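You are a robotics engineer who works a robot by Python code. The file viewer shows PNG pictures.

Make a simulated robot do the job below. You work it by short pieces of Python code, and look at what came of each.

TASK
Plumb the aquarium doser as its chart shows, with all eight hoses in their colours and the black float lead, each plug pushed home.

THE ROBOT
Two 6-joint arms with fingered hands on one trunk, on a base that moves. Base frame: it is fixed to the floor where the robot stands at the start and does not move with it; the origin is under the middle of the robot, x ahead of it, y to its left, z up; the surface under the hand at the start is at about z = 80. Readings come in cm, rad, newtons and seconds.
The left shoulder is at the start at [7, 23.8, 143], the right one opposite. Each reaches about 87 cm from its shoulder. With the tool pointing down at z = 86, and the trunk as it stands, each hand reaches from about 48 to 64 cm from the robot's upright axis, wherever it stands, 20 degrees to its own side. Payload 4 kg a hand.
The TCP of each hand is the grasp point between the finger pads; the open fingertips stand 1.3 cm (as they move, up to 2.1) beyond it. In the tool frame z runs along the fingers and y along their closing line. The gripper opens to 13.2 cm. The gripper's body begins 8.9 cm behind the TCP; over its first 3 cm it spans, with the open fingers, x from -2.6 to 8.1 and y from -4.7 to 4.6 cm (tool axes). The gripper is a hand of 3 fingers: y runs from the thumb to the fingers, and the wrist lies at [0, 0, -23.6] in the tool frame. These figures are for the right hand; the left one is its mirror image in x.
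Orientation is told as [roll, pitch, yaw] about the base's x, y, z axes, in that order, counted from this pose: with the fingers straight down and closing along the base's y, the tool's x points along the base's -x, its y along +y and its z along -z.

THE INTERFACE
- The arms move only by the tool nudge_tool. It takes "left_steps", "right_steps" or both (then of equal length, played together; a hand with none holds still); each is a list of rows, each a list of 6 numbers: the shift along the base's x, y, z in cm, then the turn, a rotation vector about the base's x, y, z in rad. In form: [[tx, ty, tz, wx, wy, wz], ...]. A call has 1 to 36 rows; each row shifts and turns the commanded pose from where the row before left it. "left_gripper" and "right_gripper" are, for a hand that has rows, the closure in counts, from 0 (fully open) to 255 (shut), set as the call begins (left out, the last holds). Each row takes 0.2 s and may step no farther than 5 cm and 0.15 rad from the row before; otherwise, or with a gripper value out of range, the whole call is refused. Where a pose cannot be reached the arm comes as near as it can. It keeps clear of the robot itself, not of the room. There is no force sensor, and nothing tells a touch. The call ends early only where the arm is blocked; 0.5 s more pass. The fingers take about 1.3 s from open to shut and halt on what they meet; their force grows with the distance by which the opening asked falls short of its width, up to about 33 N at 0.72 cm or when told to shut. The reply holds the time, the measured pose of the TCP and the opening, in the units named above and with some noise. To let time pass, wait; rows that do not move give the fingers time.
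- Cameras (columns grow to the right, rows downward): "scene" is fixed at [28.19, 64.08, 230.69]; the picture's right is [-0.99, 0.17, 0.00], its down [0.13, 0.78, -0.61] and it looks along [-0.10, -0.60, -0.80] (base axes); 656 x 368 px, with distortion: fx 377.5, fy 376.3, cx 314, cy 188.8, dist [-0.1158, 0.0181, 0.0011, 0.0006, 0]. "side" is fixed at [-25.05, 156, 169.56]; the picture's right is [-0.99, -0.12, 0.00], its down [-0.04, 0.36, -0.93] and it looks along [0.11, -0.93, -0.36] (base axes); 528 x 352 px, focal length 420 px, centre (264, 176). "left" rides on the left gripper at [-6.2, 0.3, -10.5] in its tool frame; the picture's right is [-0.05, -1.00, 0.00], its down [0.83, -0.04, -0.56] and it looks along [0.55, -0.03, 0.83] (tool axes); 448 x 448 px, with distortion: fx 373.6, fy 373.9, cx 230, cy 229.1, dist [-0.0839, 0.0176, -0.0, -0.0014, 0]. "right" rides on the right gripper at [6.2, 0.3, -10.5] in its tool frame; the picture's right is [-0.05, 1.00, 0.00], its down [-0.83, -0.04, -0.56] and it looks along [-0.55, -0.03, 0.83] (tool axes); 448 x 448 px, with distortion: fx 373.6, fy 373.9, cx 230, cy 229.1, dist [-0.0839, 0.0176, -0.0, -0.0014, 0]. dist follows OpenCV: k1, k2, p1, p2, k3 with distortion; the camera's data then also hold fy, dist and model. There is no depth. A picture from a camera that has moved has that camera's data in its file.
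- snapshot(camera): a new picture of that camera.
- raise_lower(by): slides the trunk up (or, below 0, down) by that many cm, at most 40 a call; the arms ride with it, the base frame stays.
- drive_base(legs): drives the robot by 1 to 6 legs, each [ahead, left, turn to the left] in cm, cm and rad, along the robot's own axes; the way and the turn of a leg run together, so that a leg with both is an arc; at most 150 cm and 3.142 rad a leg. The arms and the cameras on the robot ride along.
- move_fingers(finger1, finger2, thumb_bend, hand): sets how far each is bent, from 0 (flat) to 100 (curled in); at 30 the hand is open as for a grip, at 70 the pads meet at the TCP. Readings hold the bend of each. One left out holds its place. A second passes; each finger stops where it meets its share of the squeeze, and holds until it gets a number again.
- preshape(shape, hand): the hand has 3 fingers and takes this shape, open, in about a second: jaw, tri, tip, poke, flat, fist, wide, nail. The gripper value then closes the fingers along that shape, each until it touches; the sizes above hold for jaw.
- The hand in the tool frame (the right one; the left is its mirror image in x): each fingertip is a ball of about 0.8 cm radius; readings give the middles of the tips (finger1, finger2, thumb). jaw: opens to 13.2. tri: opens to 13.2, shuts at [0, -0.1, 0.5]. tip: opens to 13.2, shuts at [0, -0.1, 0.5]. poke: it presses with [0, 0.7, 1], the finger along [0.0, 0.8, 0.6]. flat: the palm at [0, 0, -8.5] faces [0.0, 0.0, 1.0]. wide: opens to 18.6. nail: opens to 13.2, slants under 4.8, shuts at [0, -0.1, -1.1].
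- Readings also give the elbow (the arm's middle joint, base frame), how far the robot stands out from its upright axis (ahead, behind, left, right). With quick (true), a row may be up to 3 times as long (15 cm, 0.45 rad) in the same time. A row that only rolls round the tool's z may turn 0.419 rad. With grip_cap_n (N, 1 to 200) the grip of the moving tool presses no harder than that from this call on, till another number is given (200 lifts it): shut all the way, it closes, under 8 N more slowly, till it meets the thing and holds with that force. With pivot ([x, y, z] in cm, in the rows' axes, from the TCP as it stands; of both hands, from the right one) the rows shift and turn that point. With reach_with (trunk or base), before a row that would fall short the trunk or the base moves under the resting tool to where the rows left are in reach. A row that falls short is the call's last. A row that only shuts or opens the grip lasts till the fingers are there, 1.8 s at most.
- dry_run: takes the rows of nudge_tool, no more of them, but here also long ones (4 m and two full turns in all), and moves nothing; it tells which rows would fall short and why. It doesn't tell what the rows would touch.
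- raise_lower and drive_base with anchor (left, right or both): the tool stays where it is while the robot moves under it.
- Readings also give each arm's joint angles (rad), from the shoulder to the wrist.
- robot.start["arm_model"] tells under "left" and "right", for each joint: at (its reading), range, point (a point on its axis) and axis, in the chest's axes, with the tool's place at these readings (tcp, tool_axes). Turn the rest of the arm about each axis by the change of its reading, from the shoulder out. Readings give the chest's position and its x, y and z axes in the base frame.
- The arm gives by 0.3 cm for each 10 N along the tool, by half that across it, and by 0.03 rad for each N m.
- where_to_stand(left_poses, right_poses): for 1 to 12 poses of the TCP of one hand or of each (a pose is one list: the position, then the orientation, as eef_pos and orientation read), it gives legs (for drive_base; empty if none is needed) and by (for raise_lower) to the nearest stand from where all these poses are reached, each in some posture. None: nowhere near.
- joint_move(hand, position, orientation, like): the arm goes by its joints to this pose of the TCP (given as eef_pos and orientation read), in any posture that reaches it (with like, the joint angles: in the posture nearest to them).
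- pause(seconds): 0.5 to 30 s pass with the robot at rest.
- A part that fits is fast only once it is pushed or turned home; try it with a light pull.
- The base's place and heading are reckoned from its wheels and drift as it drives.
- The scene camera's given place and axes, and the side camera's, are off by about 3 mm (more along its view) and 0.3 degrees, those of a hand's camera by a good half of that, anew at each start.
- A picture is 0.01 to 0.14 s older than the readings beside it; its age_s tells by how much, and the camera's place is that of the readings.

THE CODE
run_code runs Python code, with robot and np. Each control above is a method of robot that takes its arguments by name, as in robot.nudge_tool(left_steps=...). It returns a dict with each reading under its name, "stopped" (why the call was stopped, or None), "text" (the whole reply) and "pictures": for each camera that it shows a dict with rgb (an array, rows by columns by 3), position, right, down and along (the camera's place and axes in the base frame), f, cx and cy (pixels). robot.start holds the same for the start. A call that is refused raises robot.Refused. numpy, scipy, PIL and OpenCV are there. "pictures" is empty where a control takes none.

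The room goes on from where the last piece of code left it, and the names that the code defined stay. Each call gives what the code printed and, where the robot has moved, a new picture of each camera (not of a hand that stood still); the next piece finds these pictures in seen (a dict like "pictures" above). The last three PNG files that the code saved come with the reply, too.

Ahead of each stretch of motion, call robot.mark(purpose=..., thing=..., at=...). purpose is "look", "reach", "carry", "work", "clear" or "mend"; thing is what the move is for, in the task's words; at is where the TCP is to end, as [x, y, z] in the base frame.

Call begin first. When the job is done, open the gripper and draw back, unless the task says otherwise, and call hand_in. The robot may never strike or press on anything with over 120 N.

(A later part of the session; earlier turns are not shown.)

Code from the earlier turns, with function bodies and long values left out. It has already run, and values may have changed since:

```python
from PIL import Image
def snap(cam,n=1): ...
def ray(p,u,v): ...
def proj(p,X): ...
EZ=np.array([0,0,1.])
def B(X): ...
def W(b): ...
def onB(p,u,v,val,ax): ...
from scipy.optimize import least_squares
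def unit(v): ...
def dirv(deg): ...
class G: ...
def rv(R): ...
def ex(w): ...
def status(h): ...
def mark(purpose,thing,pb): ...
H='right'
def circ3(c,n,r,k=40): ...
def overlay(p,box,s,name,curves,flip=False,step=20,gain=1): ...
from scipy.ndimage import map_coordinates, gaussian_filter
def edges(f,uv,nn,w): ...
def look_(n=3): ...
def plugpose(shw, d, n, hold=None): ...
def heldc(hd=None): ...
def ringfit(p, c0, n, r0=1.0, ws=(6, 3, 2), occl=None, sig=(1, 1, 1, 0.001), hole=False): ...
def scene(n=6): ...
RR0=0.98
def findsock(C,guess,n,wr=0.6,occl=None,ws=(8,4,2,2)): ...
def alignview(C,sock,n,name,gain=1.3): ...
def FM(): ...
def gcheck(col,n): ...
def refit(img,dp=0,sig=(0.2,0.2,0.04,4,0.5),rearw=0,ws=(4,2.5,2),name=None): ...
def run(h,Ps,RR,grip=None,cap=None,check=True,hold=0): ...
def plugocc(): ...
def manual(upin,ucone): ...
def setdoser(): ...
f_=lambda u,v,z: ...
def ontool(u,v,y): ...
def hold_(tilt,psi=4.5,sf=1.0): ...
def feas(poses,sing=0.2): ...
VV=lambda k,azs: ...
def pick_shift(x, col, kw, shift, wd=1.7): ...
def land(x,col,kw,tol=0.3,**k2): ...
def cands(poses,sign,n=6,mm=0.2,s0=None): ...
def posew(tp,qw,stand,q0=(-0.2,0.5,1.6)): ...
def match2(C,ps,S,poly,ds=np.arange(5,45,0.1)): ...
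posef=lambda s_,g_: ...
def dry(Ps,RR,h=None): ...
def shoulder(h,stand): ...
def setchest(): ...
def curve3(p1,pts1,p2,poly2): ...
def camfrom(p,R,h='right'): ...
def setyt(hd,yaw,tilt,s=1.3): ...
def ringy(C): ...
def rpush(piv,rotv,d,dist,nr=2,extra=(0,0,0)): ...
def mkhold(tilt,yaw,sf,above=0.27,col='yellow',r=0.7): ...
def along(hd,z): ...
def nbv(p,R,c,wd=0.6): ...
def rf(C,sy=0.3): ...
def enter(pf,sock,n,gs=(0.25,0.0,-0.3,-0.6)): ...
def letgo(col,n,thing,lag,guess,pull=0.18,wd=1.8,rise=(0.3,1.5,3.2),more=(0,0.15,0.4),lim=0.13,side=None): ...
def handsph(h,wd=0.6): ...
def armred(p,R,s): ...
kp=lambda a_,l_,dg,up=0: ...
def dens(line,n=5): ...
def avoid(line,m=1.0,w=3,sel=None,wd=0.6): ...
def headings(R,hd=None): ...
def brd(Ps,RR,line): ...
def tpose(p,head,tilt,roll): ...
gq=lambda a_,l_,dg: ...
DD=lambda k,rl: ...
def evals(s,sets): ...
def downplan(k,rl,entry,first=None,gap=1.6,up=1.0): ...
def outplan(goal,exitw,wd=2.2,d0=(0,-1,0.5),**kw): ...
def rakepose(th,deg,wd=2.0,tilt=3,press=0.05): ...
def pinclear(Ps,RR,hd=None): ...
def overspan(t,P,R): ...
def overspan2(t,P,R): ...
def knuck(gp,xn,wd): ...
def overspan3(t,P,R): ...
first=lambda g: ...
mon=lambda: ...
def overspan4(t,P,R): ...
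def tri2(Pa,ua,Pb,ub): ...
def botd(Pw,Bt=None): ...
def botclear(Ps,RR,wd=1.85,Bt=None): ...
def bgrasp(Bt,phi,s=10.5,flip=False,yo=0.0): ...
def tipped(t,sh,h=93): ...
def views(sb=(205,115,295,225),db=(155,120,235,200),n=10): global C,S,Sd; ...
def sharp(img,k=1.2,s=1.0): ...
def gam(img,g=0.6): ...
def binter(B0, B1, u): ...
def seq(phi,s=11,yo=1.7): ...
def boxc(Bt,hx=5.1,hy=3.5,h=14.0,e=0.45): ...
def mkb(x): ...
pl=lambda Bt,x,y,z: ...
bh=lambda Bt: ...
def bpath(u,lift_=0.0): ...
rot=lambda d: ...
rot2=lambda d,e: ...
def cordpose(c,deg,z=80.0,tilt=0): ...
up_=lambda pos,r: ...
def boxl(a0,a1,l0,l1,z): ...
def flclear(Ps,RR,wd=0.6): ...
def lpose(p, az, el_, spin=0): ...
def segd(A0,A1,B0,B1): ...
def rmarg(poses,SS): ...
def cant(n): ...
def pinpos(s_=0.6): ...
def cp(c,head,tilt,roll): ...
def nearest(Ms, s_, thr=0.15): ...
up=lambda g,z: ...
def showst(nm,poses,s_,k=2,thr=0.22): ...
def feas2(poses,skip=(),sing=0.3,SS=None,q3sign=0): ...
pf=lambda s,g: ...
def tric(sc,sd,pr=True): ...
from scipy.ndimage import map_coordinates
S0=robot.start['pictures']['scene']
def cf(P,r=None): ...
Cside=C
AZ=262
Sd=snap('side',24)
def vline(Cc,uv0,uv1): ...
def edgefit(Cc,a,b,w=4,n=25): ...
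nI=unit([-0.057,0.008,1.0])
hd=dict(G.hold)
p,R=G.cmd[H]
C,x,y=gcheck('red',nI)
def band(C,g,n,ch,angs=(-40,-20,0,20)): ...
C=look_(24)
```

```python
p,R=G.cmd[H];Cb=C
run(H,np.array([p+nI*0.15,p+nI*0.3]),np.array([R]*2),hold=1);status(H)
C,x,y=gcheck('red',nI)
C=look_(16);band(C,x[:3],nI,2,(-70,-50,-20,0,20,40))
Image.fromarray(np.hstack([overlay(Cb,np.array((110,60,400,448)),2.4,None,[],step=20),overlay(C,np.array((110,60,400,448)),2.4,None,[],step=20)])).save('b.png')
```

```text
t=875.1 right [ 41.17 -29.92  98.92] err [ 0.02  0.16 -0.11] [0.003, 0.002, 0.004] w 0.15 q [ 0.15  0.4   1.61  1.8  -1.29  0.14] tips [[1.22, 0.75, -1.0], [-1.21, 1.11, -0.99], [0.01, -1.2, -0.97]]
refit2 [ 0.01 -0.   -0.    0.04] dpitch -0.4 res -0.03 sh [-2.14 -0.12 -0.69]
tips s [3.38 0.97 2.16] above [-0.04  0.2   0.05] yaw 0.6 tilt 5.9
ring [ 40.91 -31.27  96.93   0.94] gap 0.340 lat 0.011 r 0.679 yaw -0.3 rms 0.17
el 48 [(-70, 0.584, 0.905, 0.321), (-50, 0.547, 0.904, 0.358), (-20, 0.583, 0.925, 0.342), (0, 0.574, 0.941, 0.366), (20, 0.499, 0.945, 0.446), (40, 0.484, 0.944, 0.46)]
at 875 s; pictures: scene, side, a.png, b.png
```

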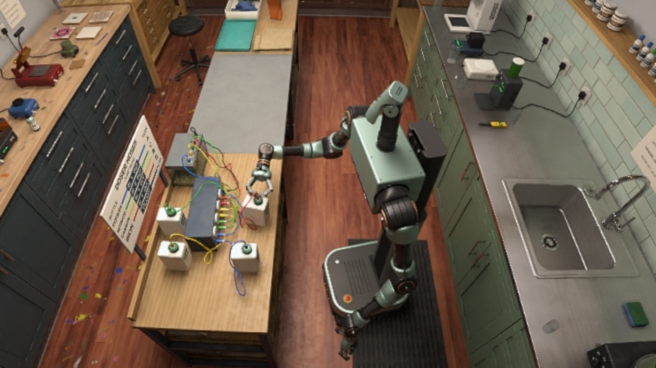

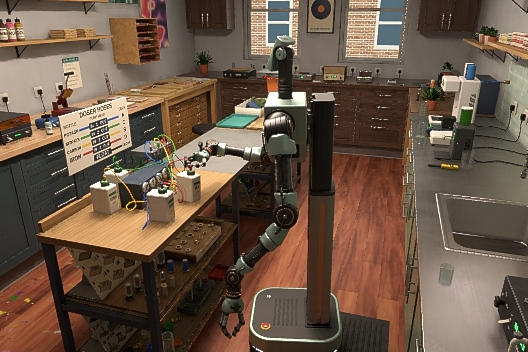

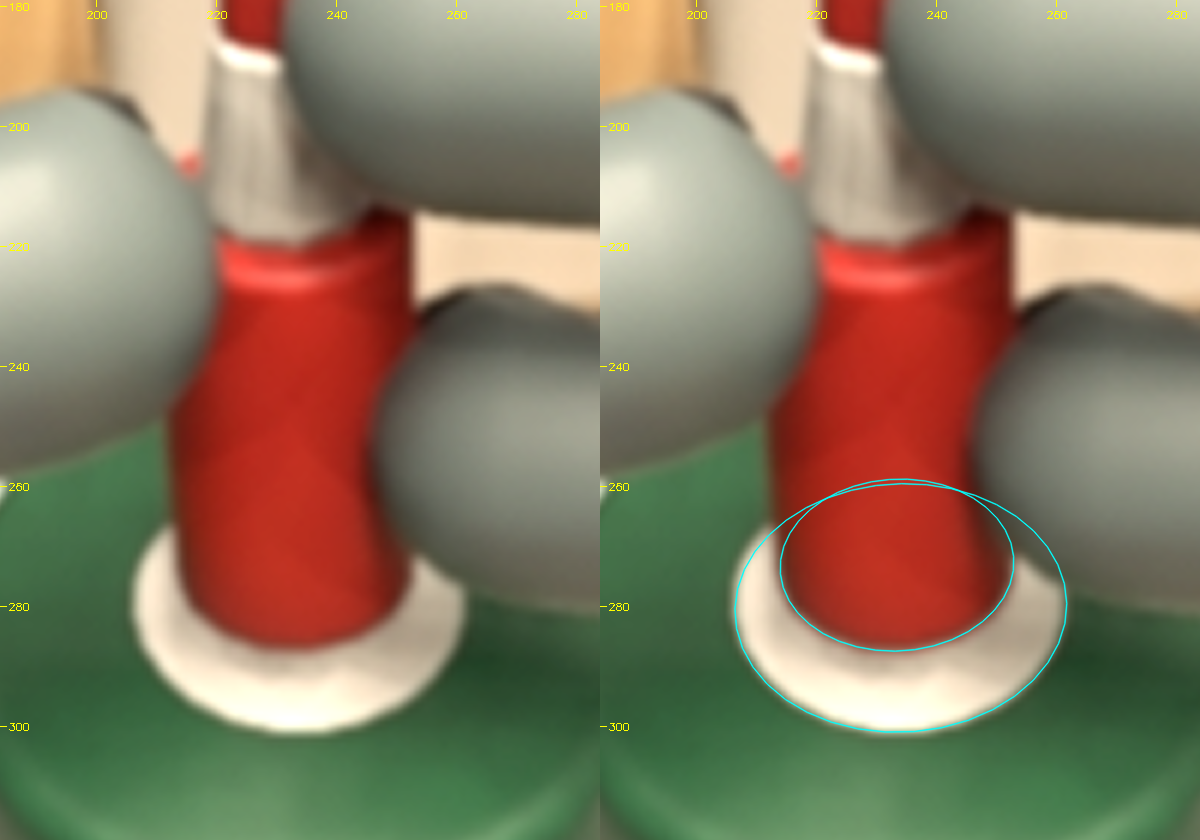

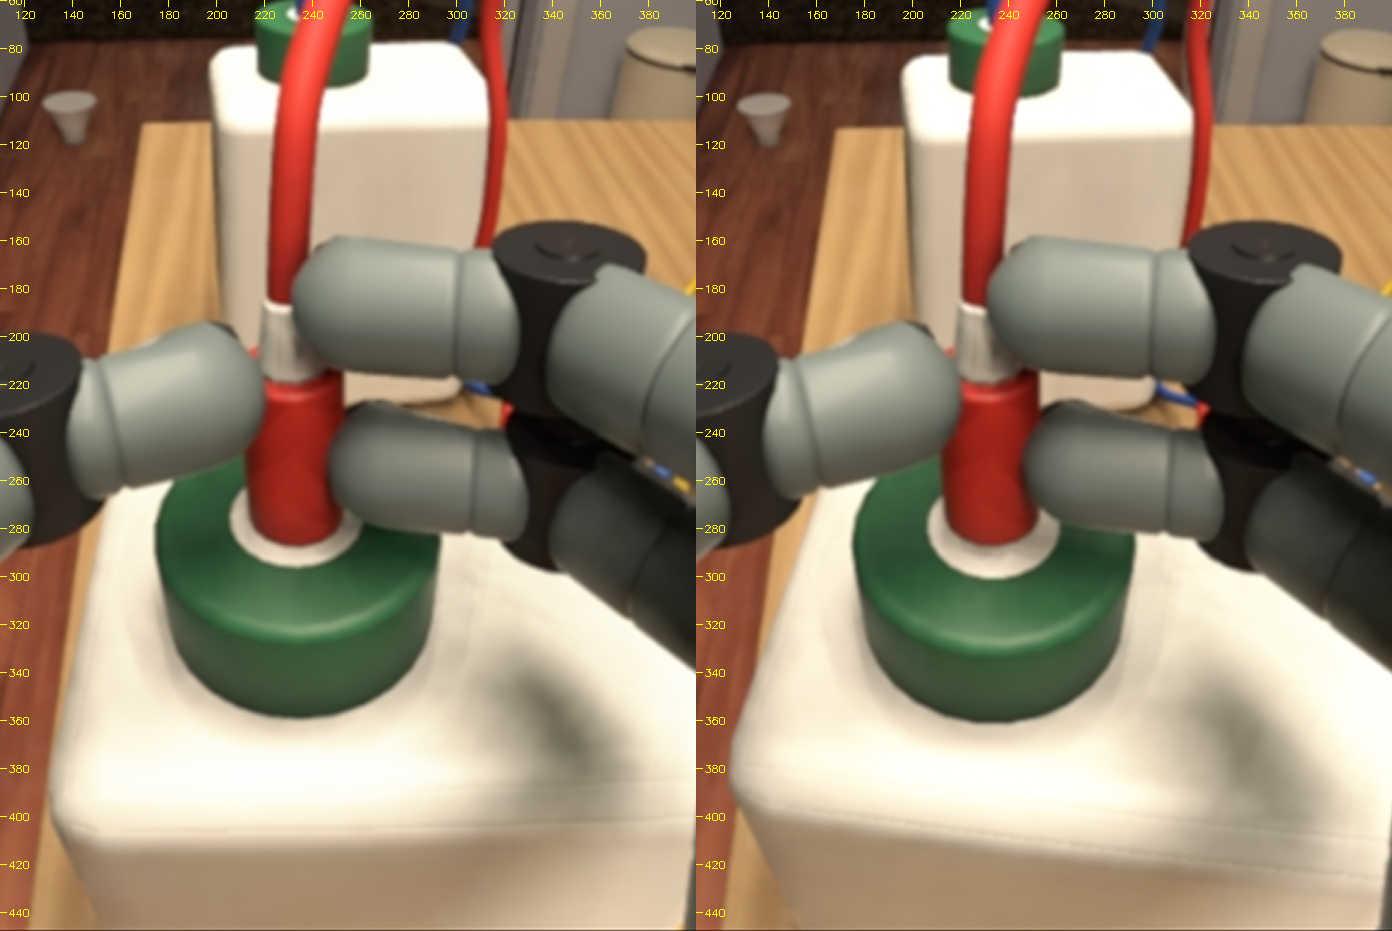

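```python
S=scene(16);Sd1=snap('side',16)
Image.fromarray(np.hstack([overlay(Sd,np.array((168,155,210,212)),12,None,[],step=5,gain=1.2),overlay(Sd1,np.array((168,155,210,212)),12,None,[],step=5,gain=1.2),overlay(S,np.array((232,178,277,235)),12,None,[],step=5)])).save('b.png')
def ringn(C,g):
    best=[]
    for tx in np.arange(-6,2.1,1):
        for ty in np.arange(-3,3.1,1):
            n=unit([np.radians(tx),np.radians(ty),1]);best.append((ringfit(C,g,n,RR0,sig=[1,1,0.001,0.2],ws=(3,2),occl=lambda uv:FM()(uv)*(uv[:,1]>272))[2],tx,ty))
    best.sort();print([(round(a,3),float(b),float(c)) for a,b,c in best[:6]])
ringn(C,x[:3])
```

```text
[(0.043, -2.0, -3.0), (0.046, -2.0, -2.0), (0.055, -1.0, -2.0), (0.057, -3.0, -3.0), (0.064, -1.0, 0.0), (0.064, -2.0, -1.0)]
at 875 s; pictures: b.png
```

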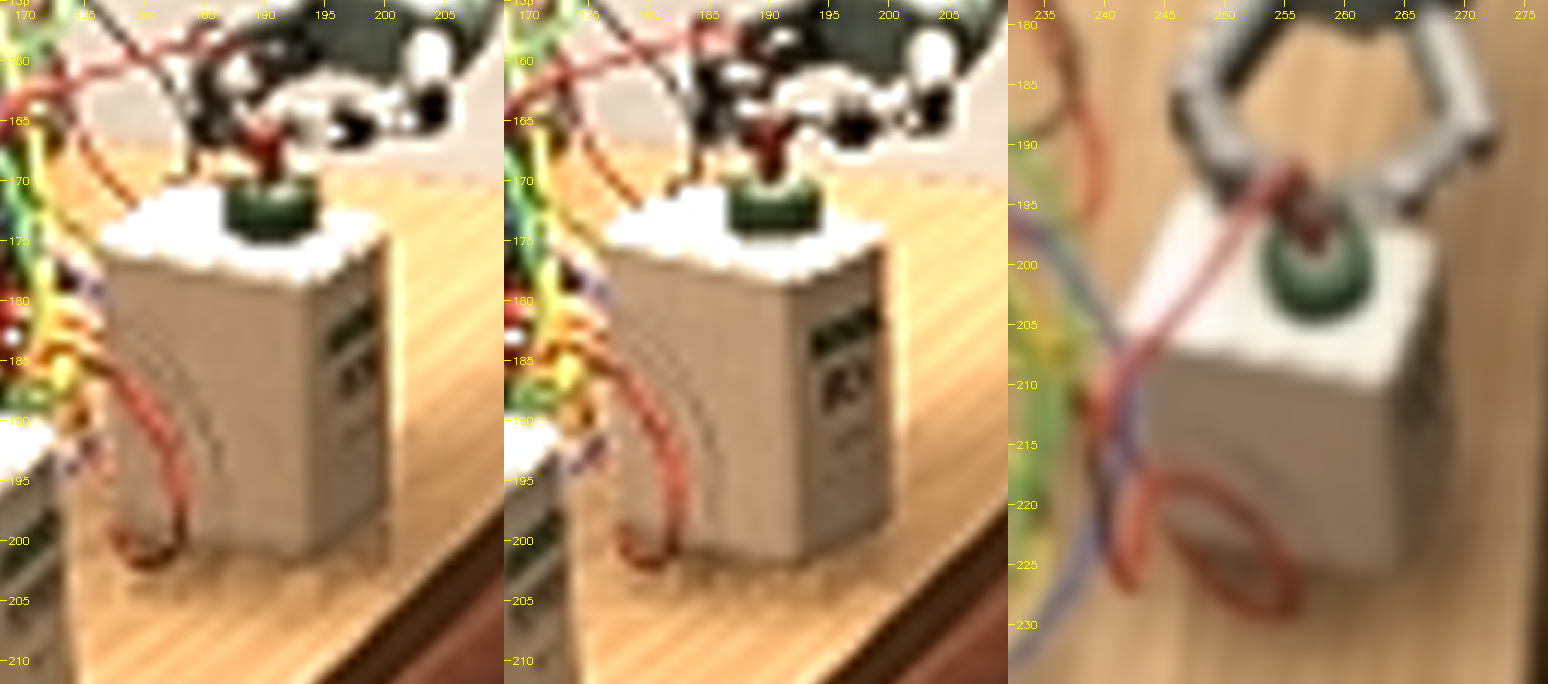

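```python
mark('mend','red hose plug in IRON bottle: lift it clear',G.cmd[H][0]+nI*1.5)
p,R=G.cmd[H]
run(H,np.array([p+nI*d_ for d_ in (0.2,0.45,0.8,1.2,1.5)]),np.array([R]*5),hold=2);status(H)
C=look_(16)
sock,E=findsock(C,np.array([41.0,-30.9,96.3]),nI,wr=0.7,occl=plugocc(),ws=(16,8,3,2));print(sock)
S=scene(16);Sd1=snap('side',16)
Image.fromarray(np.hstack([overlay(Sd,np.array((168,155,210,212)),12,None,[],step=5,gain=1.2),overlay(Sd1,np.array((168,155,210,212)),12,None,[],step=5,gain=1.2),overlay(S,np.array((232,178,277,235)),12,None,[],step=5)])).save('b.png')
overlay(C,np.array((110,160,420,448)),3.4,'a.png',heldc()+[proj(C,circ3(W(sock),W(nI),RR0))],gain=1.0,step=20);
```

```text
t=876.6 right [ 40.92 -30.2  100.65] err [-0.14 -0.13  0.12] [0.003, -0.001, 0.005] w 0.15 q [ 0.15  0.42  1.65  1.81 -1.28  0.18] tips [[1.22, 0.75, -1.0], [-1.21, 1.11, -0.99], [0.01, -1.2, -0.97]]
ring [ 40.84 -30.39  96.3    1.53] by radius [ 40.27 -33.74 100.48] res 0.61 n 20
[ 40.44 -32.73  99.23]
at 877 s; pictures: scene, right, side, b.png, a.png
```

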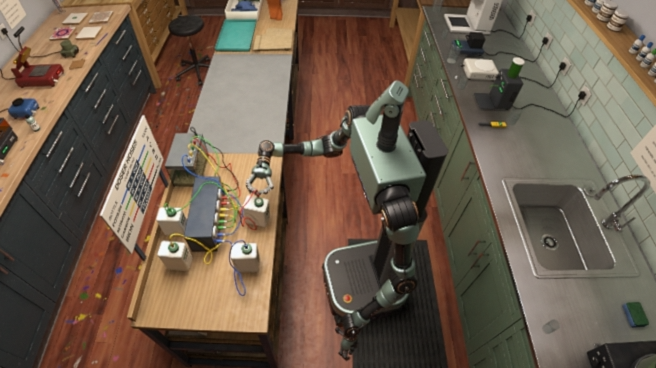

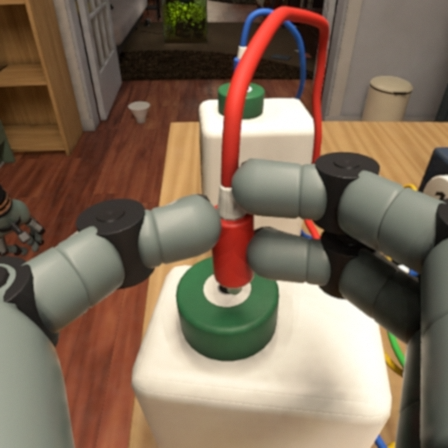

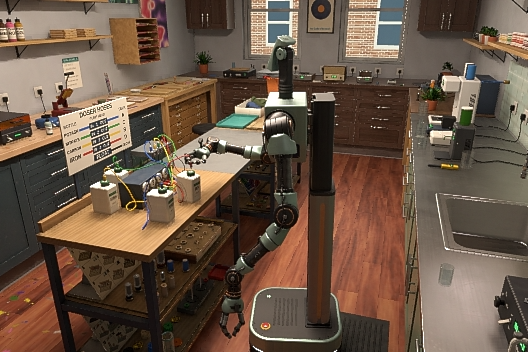

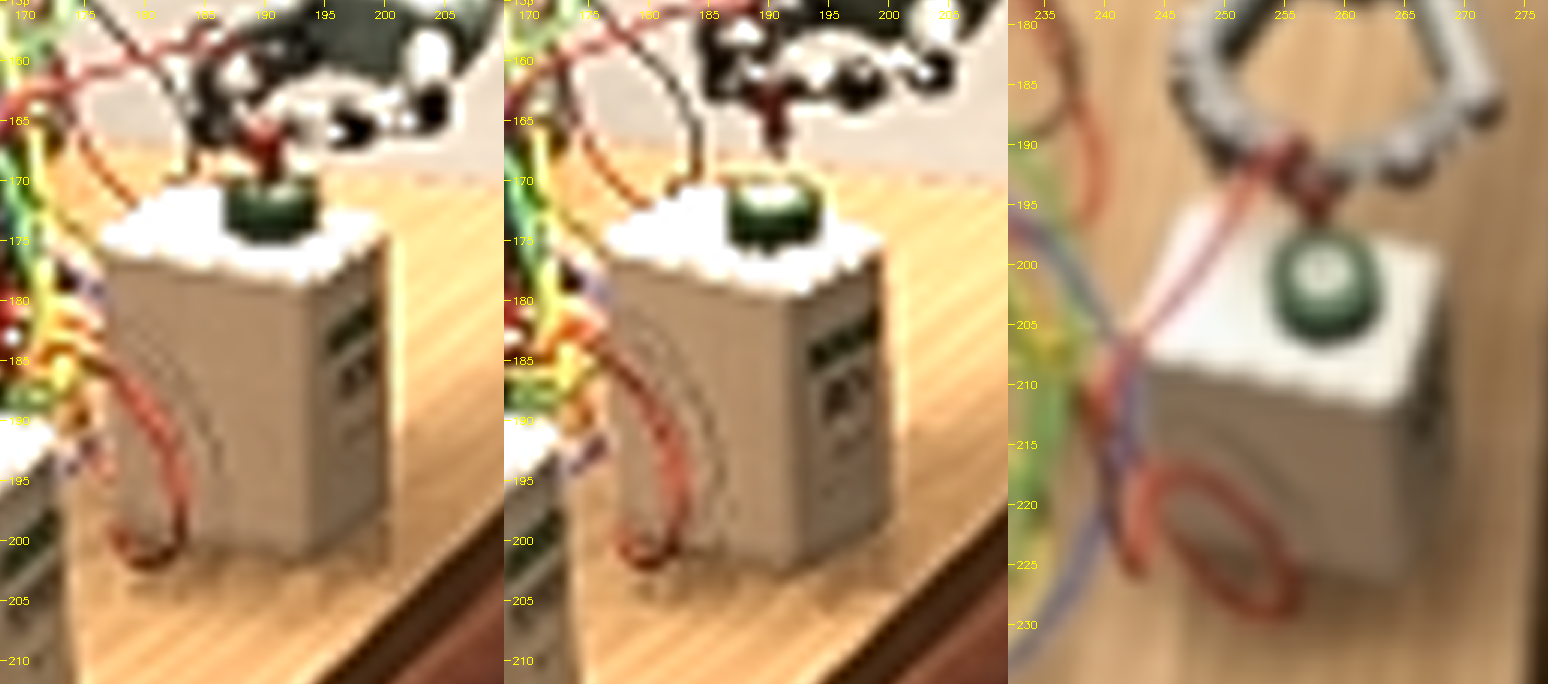

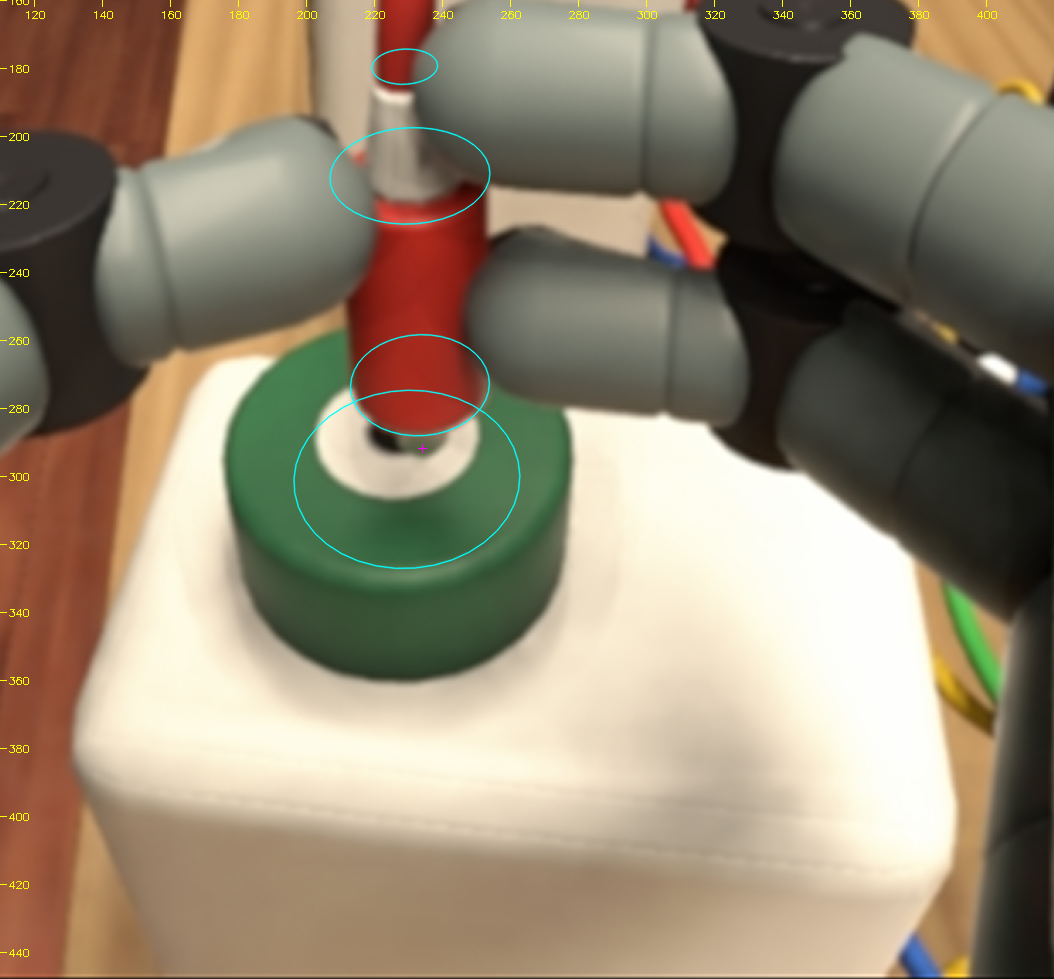

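```python
C=look_(30)
g=onB(C,226.6,288,96.3,2);print(g)
occ=lambda uv:FM()(uv)*~((uv[:,0]>210)&(uv[:,1]<284))
x0,E,e=ringfit(C,g,nI,RR0,sig=[1,1,0.001,0.2],ws=(5,3,2),occl=occ);print(x0,e,len(E))
def fitn(E,g,R0=RR0):
    def f(y):
        n=unit([y[3],y[4],1]);out=[]
        for e_ in E:
            o,w=ray(C,*e_);o=B(o);w=B(w);P=o+w*((y[:3]-o)@n)/(w@n);out.append((np.linalg.norm(P-y[:3])-R0)*25)
        return np.array(out)
    s=least_squares(f,np.r_[g,-0.03,0],loss='cauchy',f_scale=0.2);cov=np.linalg.inv(s.jac.T@s.jac)*0.08**2
    print(s.x[:3],np.degrees(s.x[3:]),'+-',np.degrees(np.sqrt(np.diag(cov))[3:]),'res',np.median(np.abs(s.fun)).round(3));return s.x
xr=fitn(E,x0[:3])
# vertical edges in the side picture, with POTASH and CARBON as plumb references
Sd1=snap('side',40);gray=np.log(Sd1['rgb'].astype(float).sum(2)+20)
def sedge(a,b,s,w=2):
    a=np.array(a,float);b=np.array(b,float);n=16;uv=a+np.outer(np.linspace(0,1,n),b-a);E,gr=edges(gaussian_filter(gray,0.5)*s,uv,np.tile([1.,0],(n,1)),w)
    k=np.polyfit(E[:,1],E[:,0],1);c=E.mean(0);P=onB(Sd1,c[0],c[1],87,2);d=proj(Sd1,W(P-EZ*5))-proj(Sd1,W(P+EZ*5))
    print(a,b,'slope %.1f plumb %.1f'%(np.degrees(k[0]),np.degrees(d[0]/d[1])),'rms %.2f'%np.std(E[:,0]-np.polyval(k,E[:,1])))
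sedge((199.6,178),(200.3,197),-1);sedge((192,182),(192.4,200),1);sedge((172.6,197),(174,214),-1)
```

```text
[ 40.8 -29.8  96.3]
[ 40.81 -29.77  96.3    0.98] 0.046180655422701646 31
[ 40.81 -29.79  96.34] [-3.52 -0.52] +- [0.22 0.24] res 0.04
[199.6 178. ] [200.3 197. ] slope 2.3 plumb 3.4 rms 0.15
[192. 182.] [192.4 200. ] slope -3.1 plumb 3.8 rms 0.77
[172.6 197. ] [174. 214.] slope 5.9 plumb 4.9 rms 0.21
at 877 s; pictures: none, as the robot has not moved
```

```python
nI=unit([-0.060,-0.006,1.0]);sock=np.array([40.81,-29.79,96.33])
rf(C);refit(C,dp=-2.0,sig=(0.3,0.1,0.02,0.3,0.05),ws=(4,2));G.hold=along(G.hold,-0.6);manual(233.6,230.2)
overlay(C,np.array((190,170,280,320)),6,'b.png',heldc(),gain=1.1,step=10)
pf=lambda s,g: plugpose(np.array(s)+nI*(g+G.hold['pin']),-nI,dirv(AZ))
mark('work','red hose plug into IRON bottle',pf(sock,-1.0)[0])
gs=[pf(sock,g) for g in (0.8,0.45,0.18)];p,R=G.cmd[H];print(gs[0][0]-p,np.degrees(rv(gs[0][1]@R.T)))
run(H,np.array([g[0] for g in gs]),np.array([g[1] for g in gs]),hold=1);status(H)
C=look_(8)
sock2,E=findsock(C,sock,nI,wr=0.7,occl=plugocc(),ws=(6,4,3,2));print(sock2)
alignview(C,sock2,nI,'a.png',gain=1.1);
```

```text
refit2 [ 0.01 -0.   -0.   -0.2 ] dpitch 0.1 res 0.03 sh [-2.14 -0.12 -0.7 ]
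tips s [3.38 0.97 2.15] above [-0.03  0.2   0.06] yaw 0.8 tilt 5.7
refit [ 0.05 -0.01 -0.   -0.1   0.   -0.04] rms 0.37 n 24 sh [-2.19 -0.13 -0.64] d [-0.99 -0.02  0.13]
manual [-0.   -0.01]
tips s [3.47 1.07 2.23] above [-0.07  0.25  0.07] yaw 1.3 tilt 7.7
[-0.16  1.16 -0.31] [-0.46 -0.51 -0.05]
t=877.6 right [ 40.95 -28.91  99.79] err [0.01 0.01 0.19] [-0.0, 0.001, -0.003] w 0.15 q [ 0.15  0.38  1.65  1.76 -1.27  0.17] tips [[1.22, 0.75, -1.0], [-1.21, 1.11, -0.99], [0.01, -1.2, -0.97]]
ring [ 40.77 -29.93  96.33   0.98] by radius [ 40.77 -29.9   96.29] res 0.10 n 35
[ 40.77 -29.9   96.3 ]
gap 0.21 miss [0.04 0.12 0.  ]
at 878 s; pictures: scene, right, side, b.png, a.png
```

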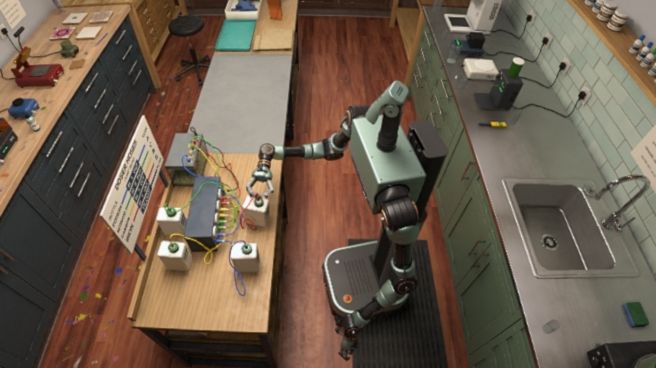

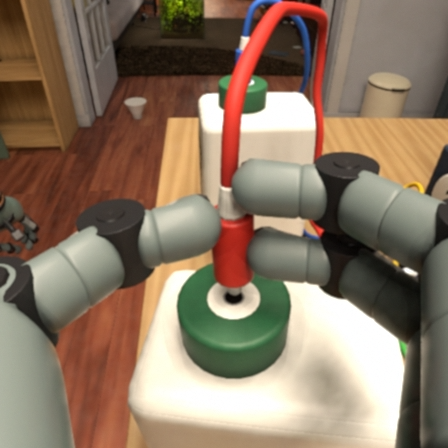

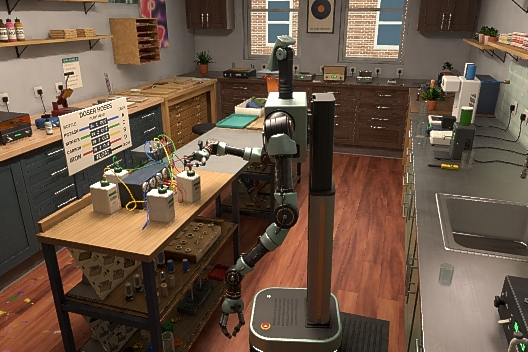

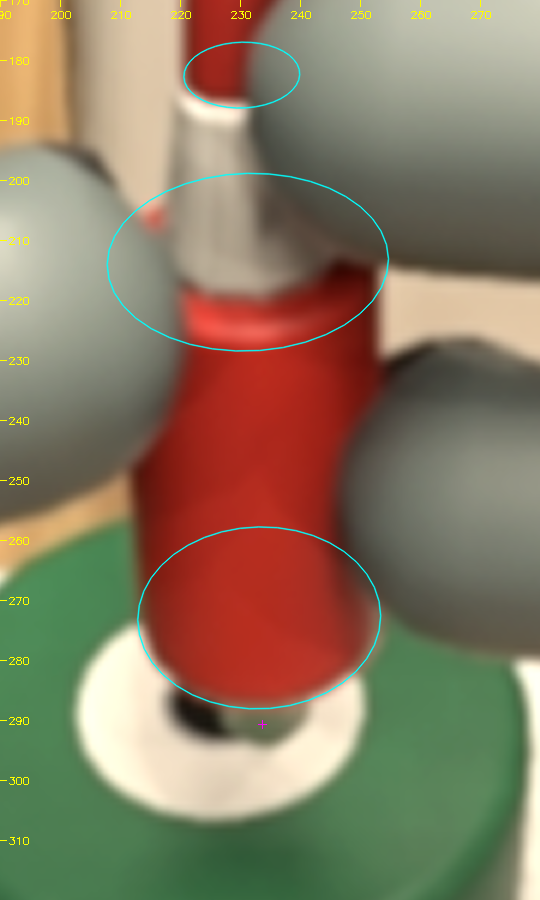

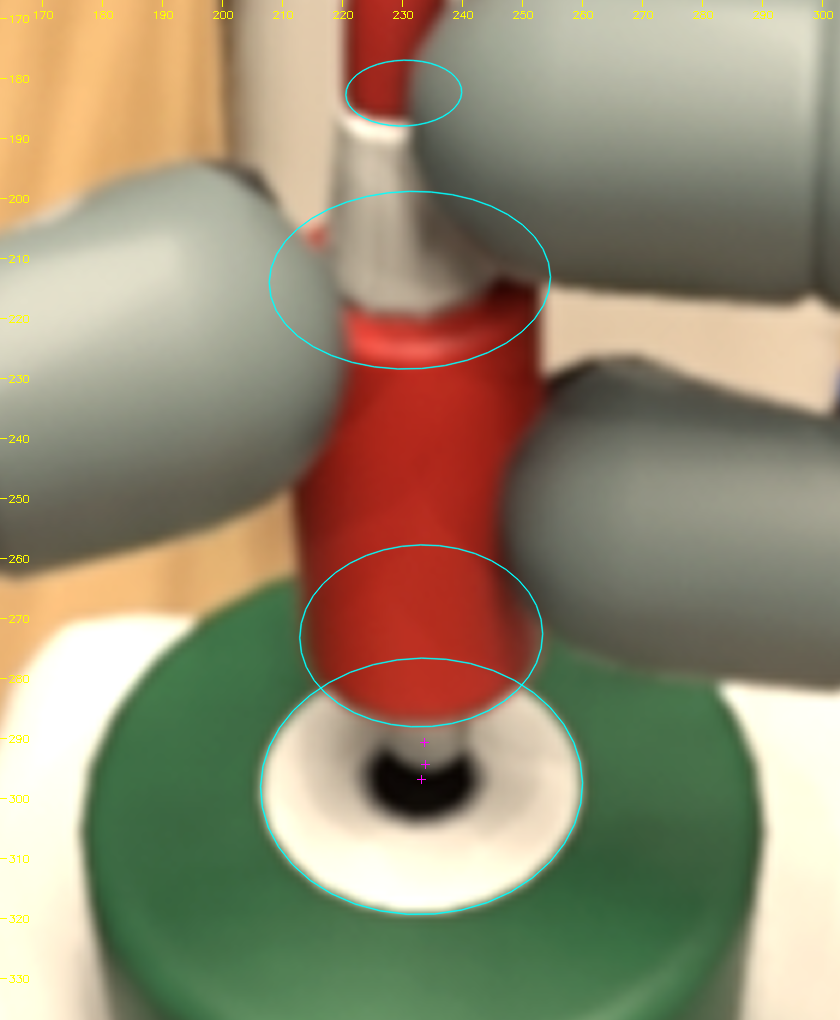

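```python
sock=np.array([40.77,-29.88,96.3])
gs=[pf(sock,g) for g in (0.02,-0.25,-0.6,-0.9,-1.2,-1.45)]
run(H,np.array([g[0] for g in gs[:3]]),np.array([g[1] for g in gs[:3]]),hold=1);status(H)
C=look_(8)
sock2,E=findsock(C,sock,nI,wr=0.7,occl=plugocc(),ws=(6,4,3,2));print(sock2)
alignview(C,sock2,nI,'b.png',gain=1.1)
if np.linalg.norm((sock2-sock)[:2])<0.25 and sock2[2]>95.95:
    run(H,np.array([g[0] for g in gs[3:]]),np.array([g[1] for g in gs[3:]]),hold=1);status(H)
    C,x,y=gcheck('red',nI)
```

```text
t=878.6 right [ 40.83 -28.86  99.18] err [-0.11  0.14  0.39] [0.004, -0.003, -0.005] w 0.15 q [ 0.14  0.37  1.64  1.77 -1.28  0.15] tips [[1.22, 0.75, -1.0], [-1.21, 1.11, -0.99], [0.01, -1.2, -0.97]]
ring [ 40.78 -30.06  96.3    0.96] by radius [ 40.81 -29.89  96.11] res 0.09 n 29
[ 40.8  -29.94  96.17]
gap -0.46 miss [-0.02  0.06 -0.  ]
t=879.6 right [ 40.88 -28.93  98.67] err [-0.12  0.06  0.73] [0.007, -0.003, -0.002] w 0.15 q [ 0.15  0.36  1.61  1.77 -1.28  0.13] tips [[1.22, 0.75, -1.0], [-1.21, 1.11, -0.99], [-0.06, -1.19, -1.11]]
refit2 [-0.03  0.   -0.    0.34] dpitch 2.9 res 0.03 sh [-2.18 -0.13 -0.68]
tips s [3.43 1.02 2.13] above [0.03 0.23 0.25] yaw 1.0 tilt 4.8
ring [ 40.81 -29.93  95.81   0.98] gap 0.079 lat 0.009 r 0.676 yaw -0.6 rms 0.19
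at 880 s; pictures: scene, right, side, b.png, a.png
```

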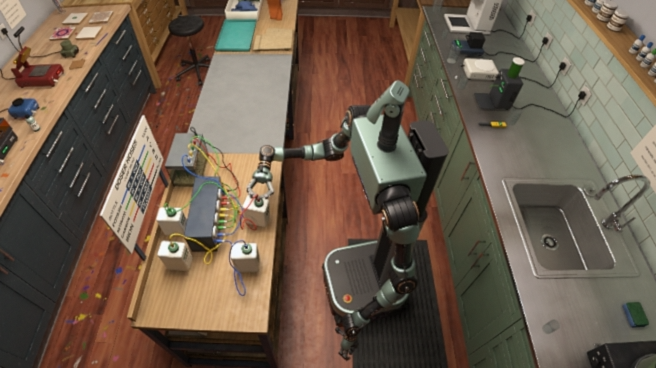

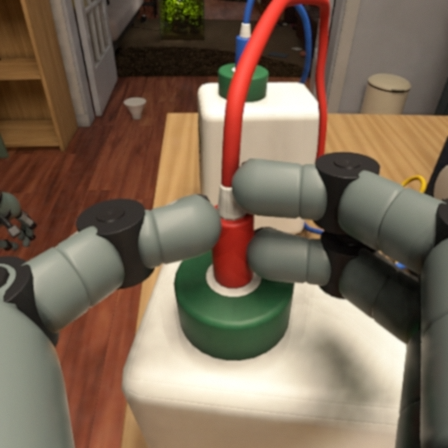

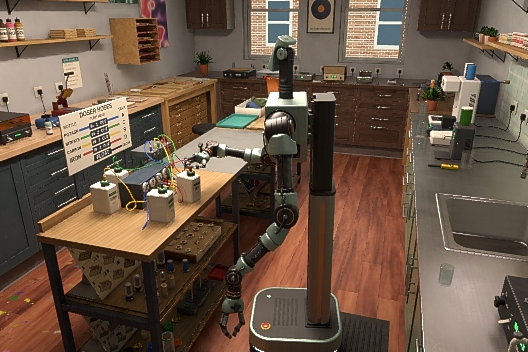

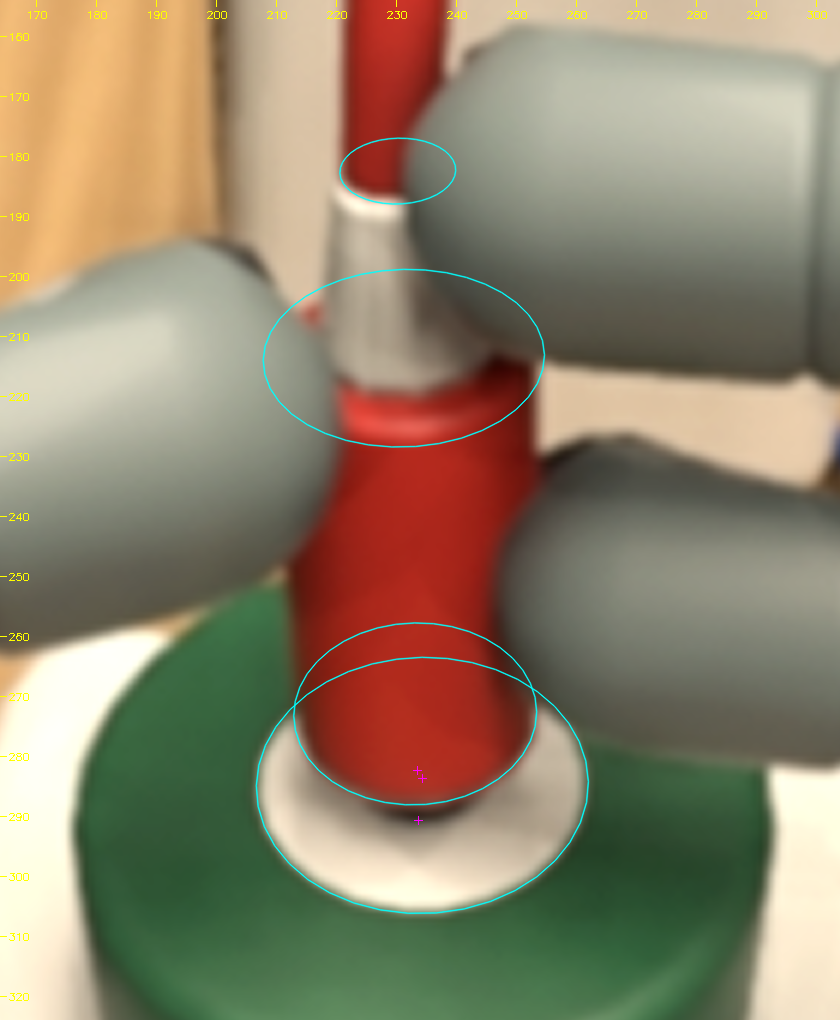

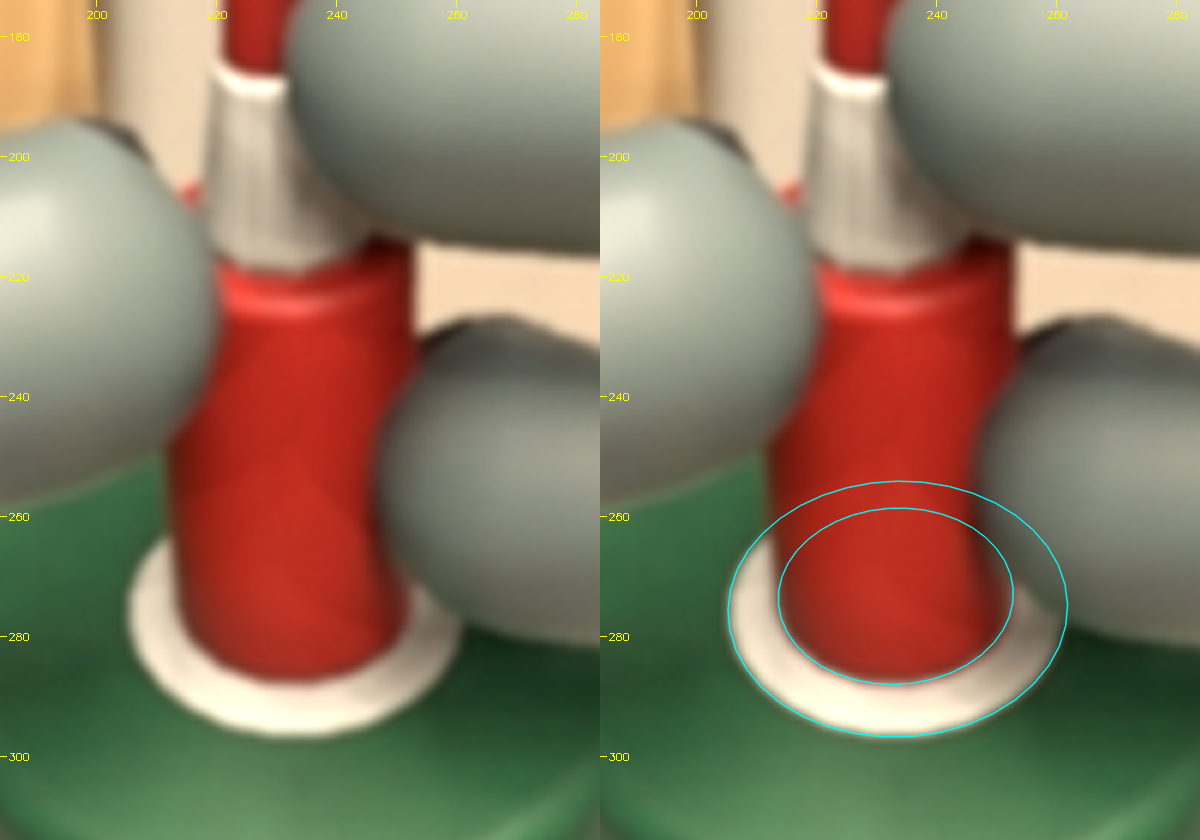

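```python
hd=dict(G.hold);hd['d']=unit(hd['d']+np.array([0,0.0,0.006]));G.hold=hd
print(cant(nI),np.degrees(np.linalg.norm(cant(nI))))
rpush(pinpos(0.1),cant(nI),-nI,0.2,nr=3)
C,x,y=gcheck('red',nI)
C=look_(16);band(C,x[:3],nI,2,(-70,-50,-20,0,20,40))
```

```text
[ 0.05 -0.    0.  ] 2.6109374164120718
t=880.7 right [ 40.8  -29.05  98.57] err [-0.21  0.05  0.79] [0.008, -0.007, 0.001] w 0.14 q [ 0.15  0.36  1.57  1.82 -1.29  0.08] tips [[1.22, 0.75, -1.0], [-1.19, 1.07, -1.03], [-0.06, -1.19, -1.11]]
refit2 [-0.   -0.01 -0.   -0.04] dpitch 0.6 res 0.03 sh [-2.17 -0.13 -0.7 ]
tips s [3.42 1.03 2.12] above [0.03 0.25 0.24] yaw 1.0 tilt 4.5
ring [ 40.81 -29.91  95.62   0.98] gap 0.021 lat 0.008 r 0.678 yaw -0.2 rms 0.21
el 46 [(-70, 0.704, 0.949, 0.245), (-50, 0.696, 0.961, 0.265), (-20, 0.709, 0.966, 0.257), (0, 0.716, 0.971, 0.256), (20, 0.721, 0.989, 0.268), (40, 0.715, 0.981, 0.266)]
at 881 s; pictures: scene, right, side, a.png
```

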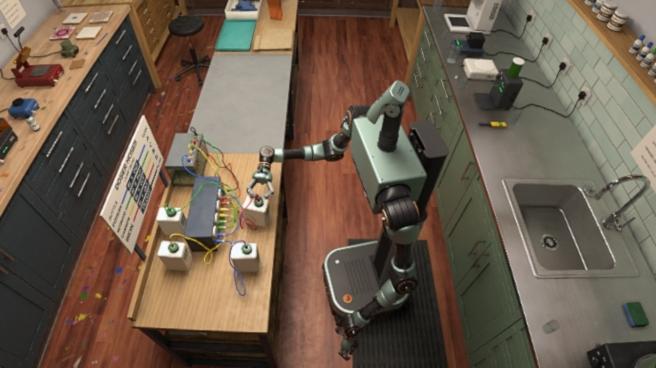

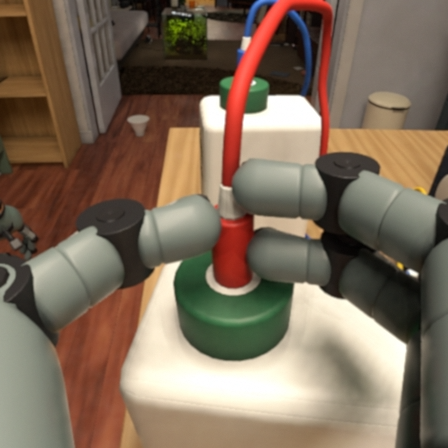

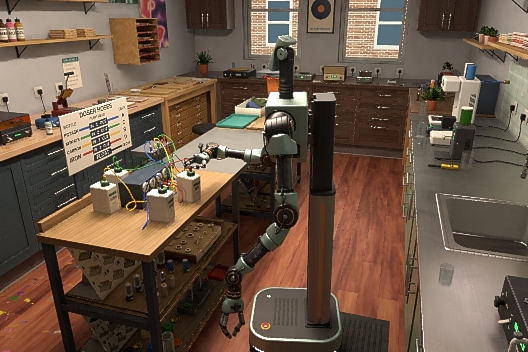

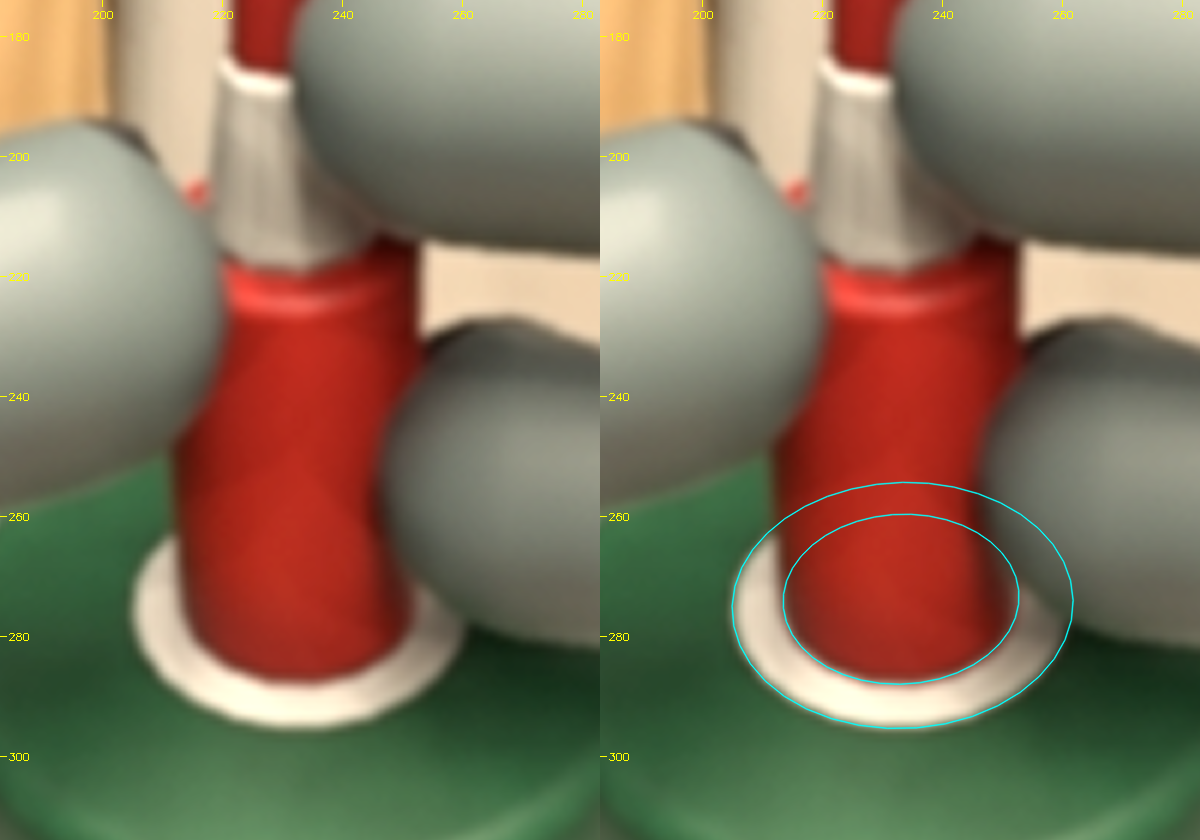

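```python
C=letgo('red',nI,'red hose plug in IRON bottle',0.64,np.r_[x[:2],96.25],pull=0.17,wd=2.2,rise=(0.3,1.5,3.2),more=(0.05,0.3,0.7),lim=0.06)
```

```text
t=881.3 right [ 40.82 -29.04  98.59] err [-0.14  0.05 -0.  ] [0.002, 0.003, -0.002] w 0.14 q [ 0.14  0.36  1.59  1.81 -1.28  0.1 ] tips [[1.22, 0.75, -1.0], [-1.28, 1.12, -1.01], [0.04, -1.25, -1.08]]
refit2 [ 0.01 -0.01 -0.   -0.14] dpitch -0.4 res 0.00 sh [-2.18 -0.14 -0.69]
tips s [3.43 0.95 2.22] above [0.02 0.25 0.2 ] yaw 1.1 tilt 5.0
ring [ 40.75 -29.9   96.43   0.98] gap 0.018 lat 0.005 r 0.677 yaw -0.0 rms 0.20
t=882.5 right [ 40.39 -32.24  99.54] err [-0.07  0.02  0.11] [0.0, 0.002, -0.003] w 2.3 q [ 0.11  0.47  1.61  1.92 -1.27  0.09] tips [[1.24, 2.05, -1.08], [-1.23, 1.88, -1.13], [0.0, -2.19, -1.17]]
ring [ 40.77 -29.6   96.25   0.99] gap 0.033 lat 0.006 r 0.676 yaw 0.3 rms 0.10
at 883 s; pictures: scene, right, side, a.png
```

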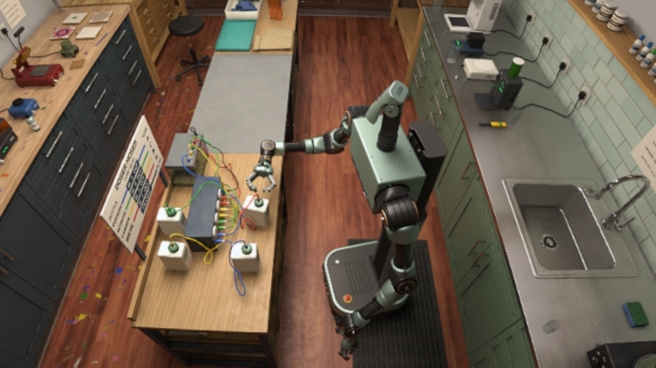

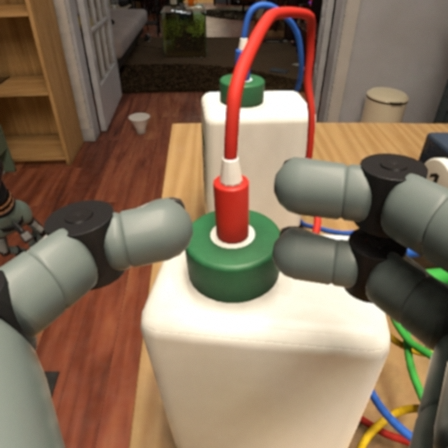

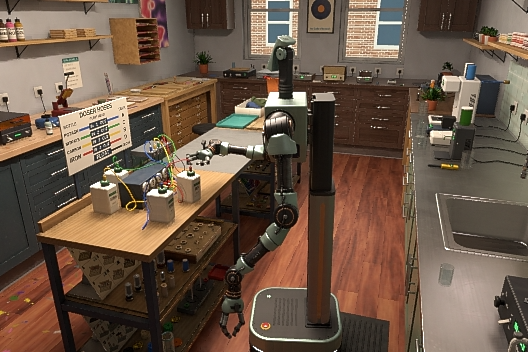

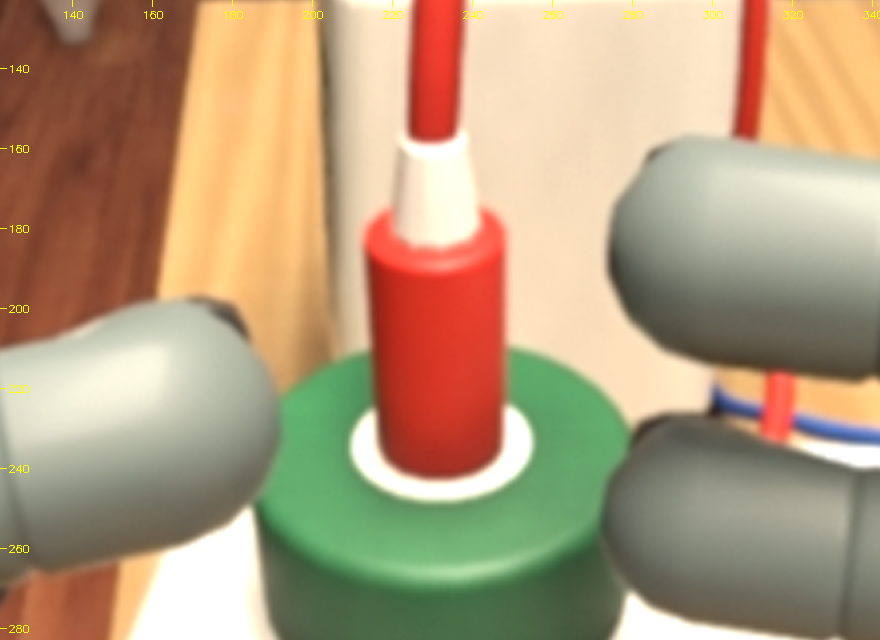

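```python
C=look_(16);S=scene(24)
a=overlay(S0,np.array((228,180,278,240)),14,None,[],step=5);b=overlay(S,np.array((228,180,278,240)),14,None,[],step=5)
Image.fromarray(np.hstack([a,b])).save('a.png')
overlay(C,np.array((120,190,448,448)),3.3,'b.png',[],step=20)
print('Cside: bottle base',[onB(Cside,u,v,z,2) for u,v,z in [(214,409,80),(344,392,80.55)]],'top',[onB(Cside,u,v,z,2) for u,v,z in [(187,308,94.1),(367,286,94.6),(336,207,94.6),(186,224,94.1)]])
print('yellow tip',onB(Cside,347,392,80.3,2),onB(Cside,356,397,80.3,2),'red',onB(Cside,351,354,80.3,2),onB(Cside,385,368,80.3,2))
print('table edge',[onB(Cside,u,v,80,2) for u,v in [(158,446),(172,250),(183,118)]])
Cs=camfrom(*tpose((48.67,-41.56,113.84),-177,-52,0))
print('steep: yellow',[onB(Cs,u,v,80.3,2) for u,v in [(195,312),(185,307),(172,292),(197,300)]],'red',[onB(Cs,u,v,80.3,2) for u,v in [(157,300),(175,290),(75,338),(60,320),(35,312)]])
print('cap scene now',onB(S,258.2,200.7,96.3,2),'orig',onB(S0,254,196.3,96.3,2))
```

```text
Cside: bottle base [array([ 38.47, -34.87,  80.  ]), array([ 49.12, -35.5 ,  80.55])] top [array([ 37.78, -35.36,  94.1 ]), array([ 47.63, -35.96,  94.6 ]), array([ 48.47, -28.89,  94.6 ]), array([ 38.13, -28.26,  94.1 ])]
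yellow tip [ 49.45 -35.44  80.3 ] [ 50.02 -35.98  80.3 ] red [ 51.07 -32.16  80.3 ] [ 53.48 -33.99  80.3 ]
table edge [array([ 33.93, -37.08,  80.  ]), array([ 35.67, -15.53,  80.  ]), array([38.71, 21.42, 80.  ])]
steep: yellow [array([ 48.54, -35.92,  80.3 ]), array([ 49.11, -34.69,  80.3 ]), array([ 50.87, -33.  ,  80.3 ]), array([ 49.97, -36.09,  80.3 ])] red [array([ 49.87, -31.24,  80.3 ]), array([ 51.12, -33.35,  80.3 ]), array([ 45.08, -21.62,  80.3 ]), array([ 47.12, -19.42,  80.3 ]), array([ 47.97, -16.03,  80.3 ])]
cap scene now [ 40.69 -26.41  96.3 ] orig [ 43.98 -29.76  96.3 ]
at 883 s; pictures: a.png, b.png
```

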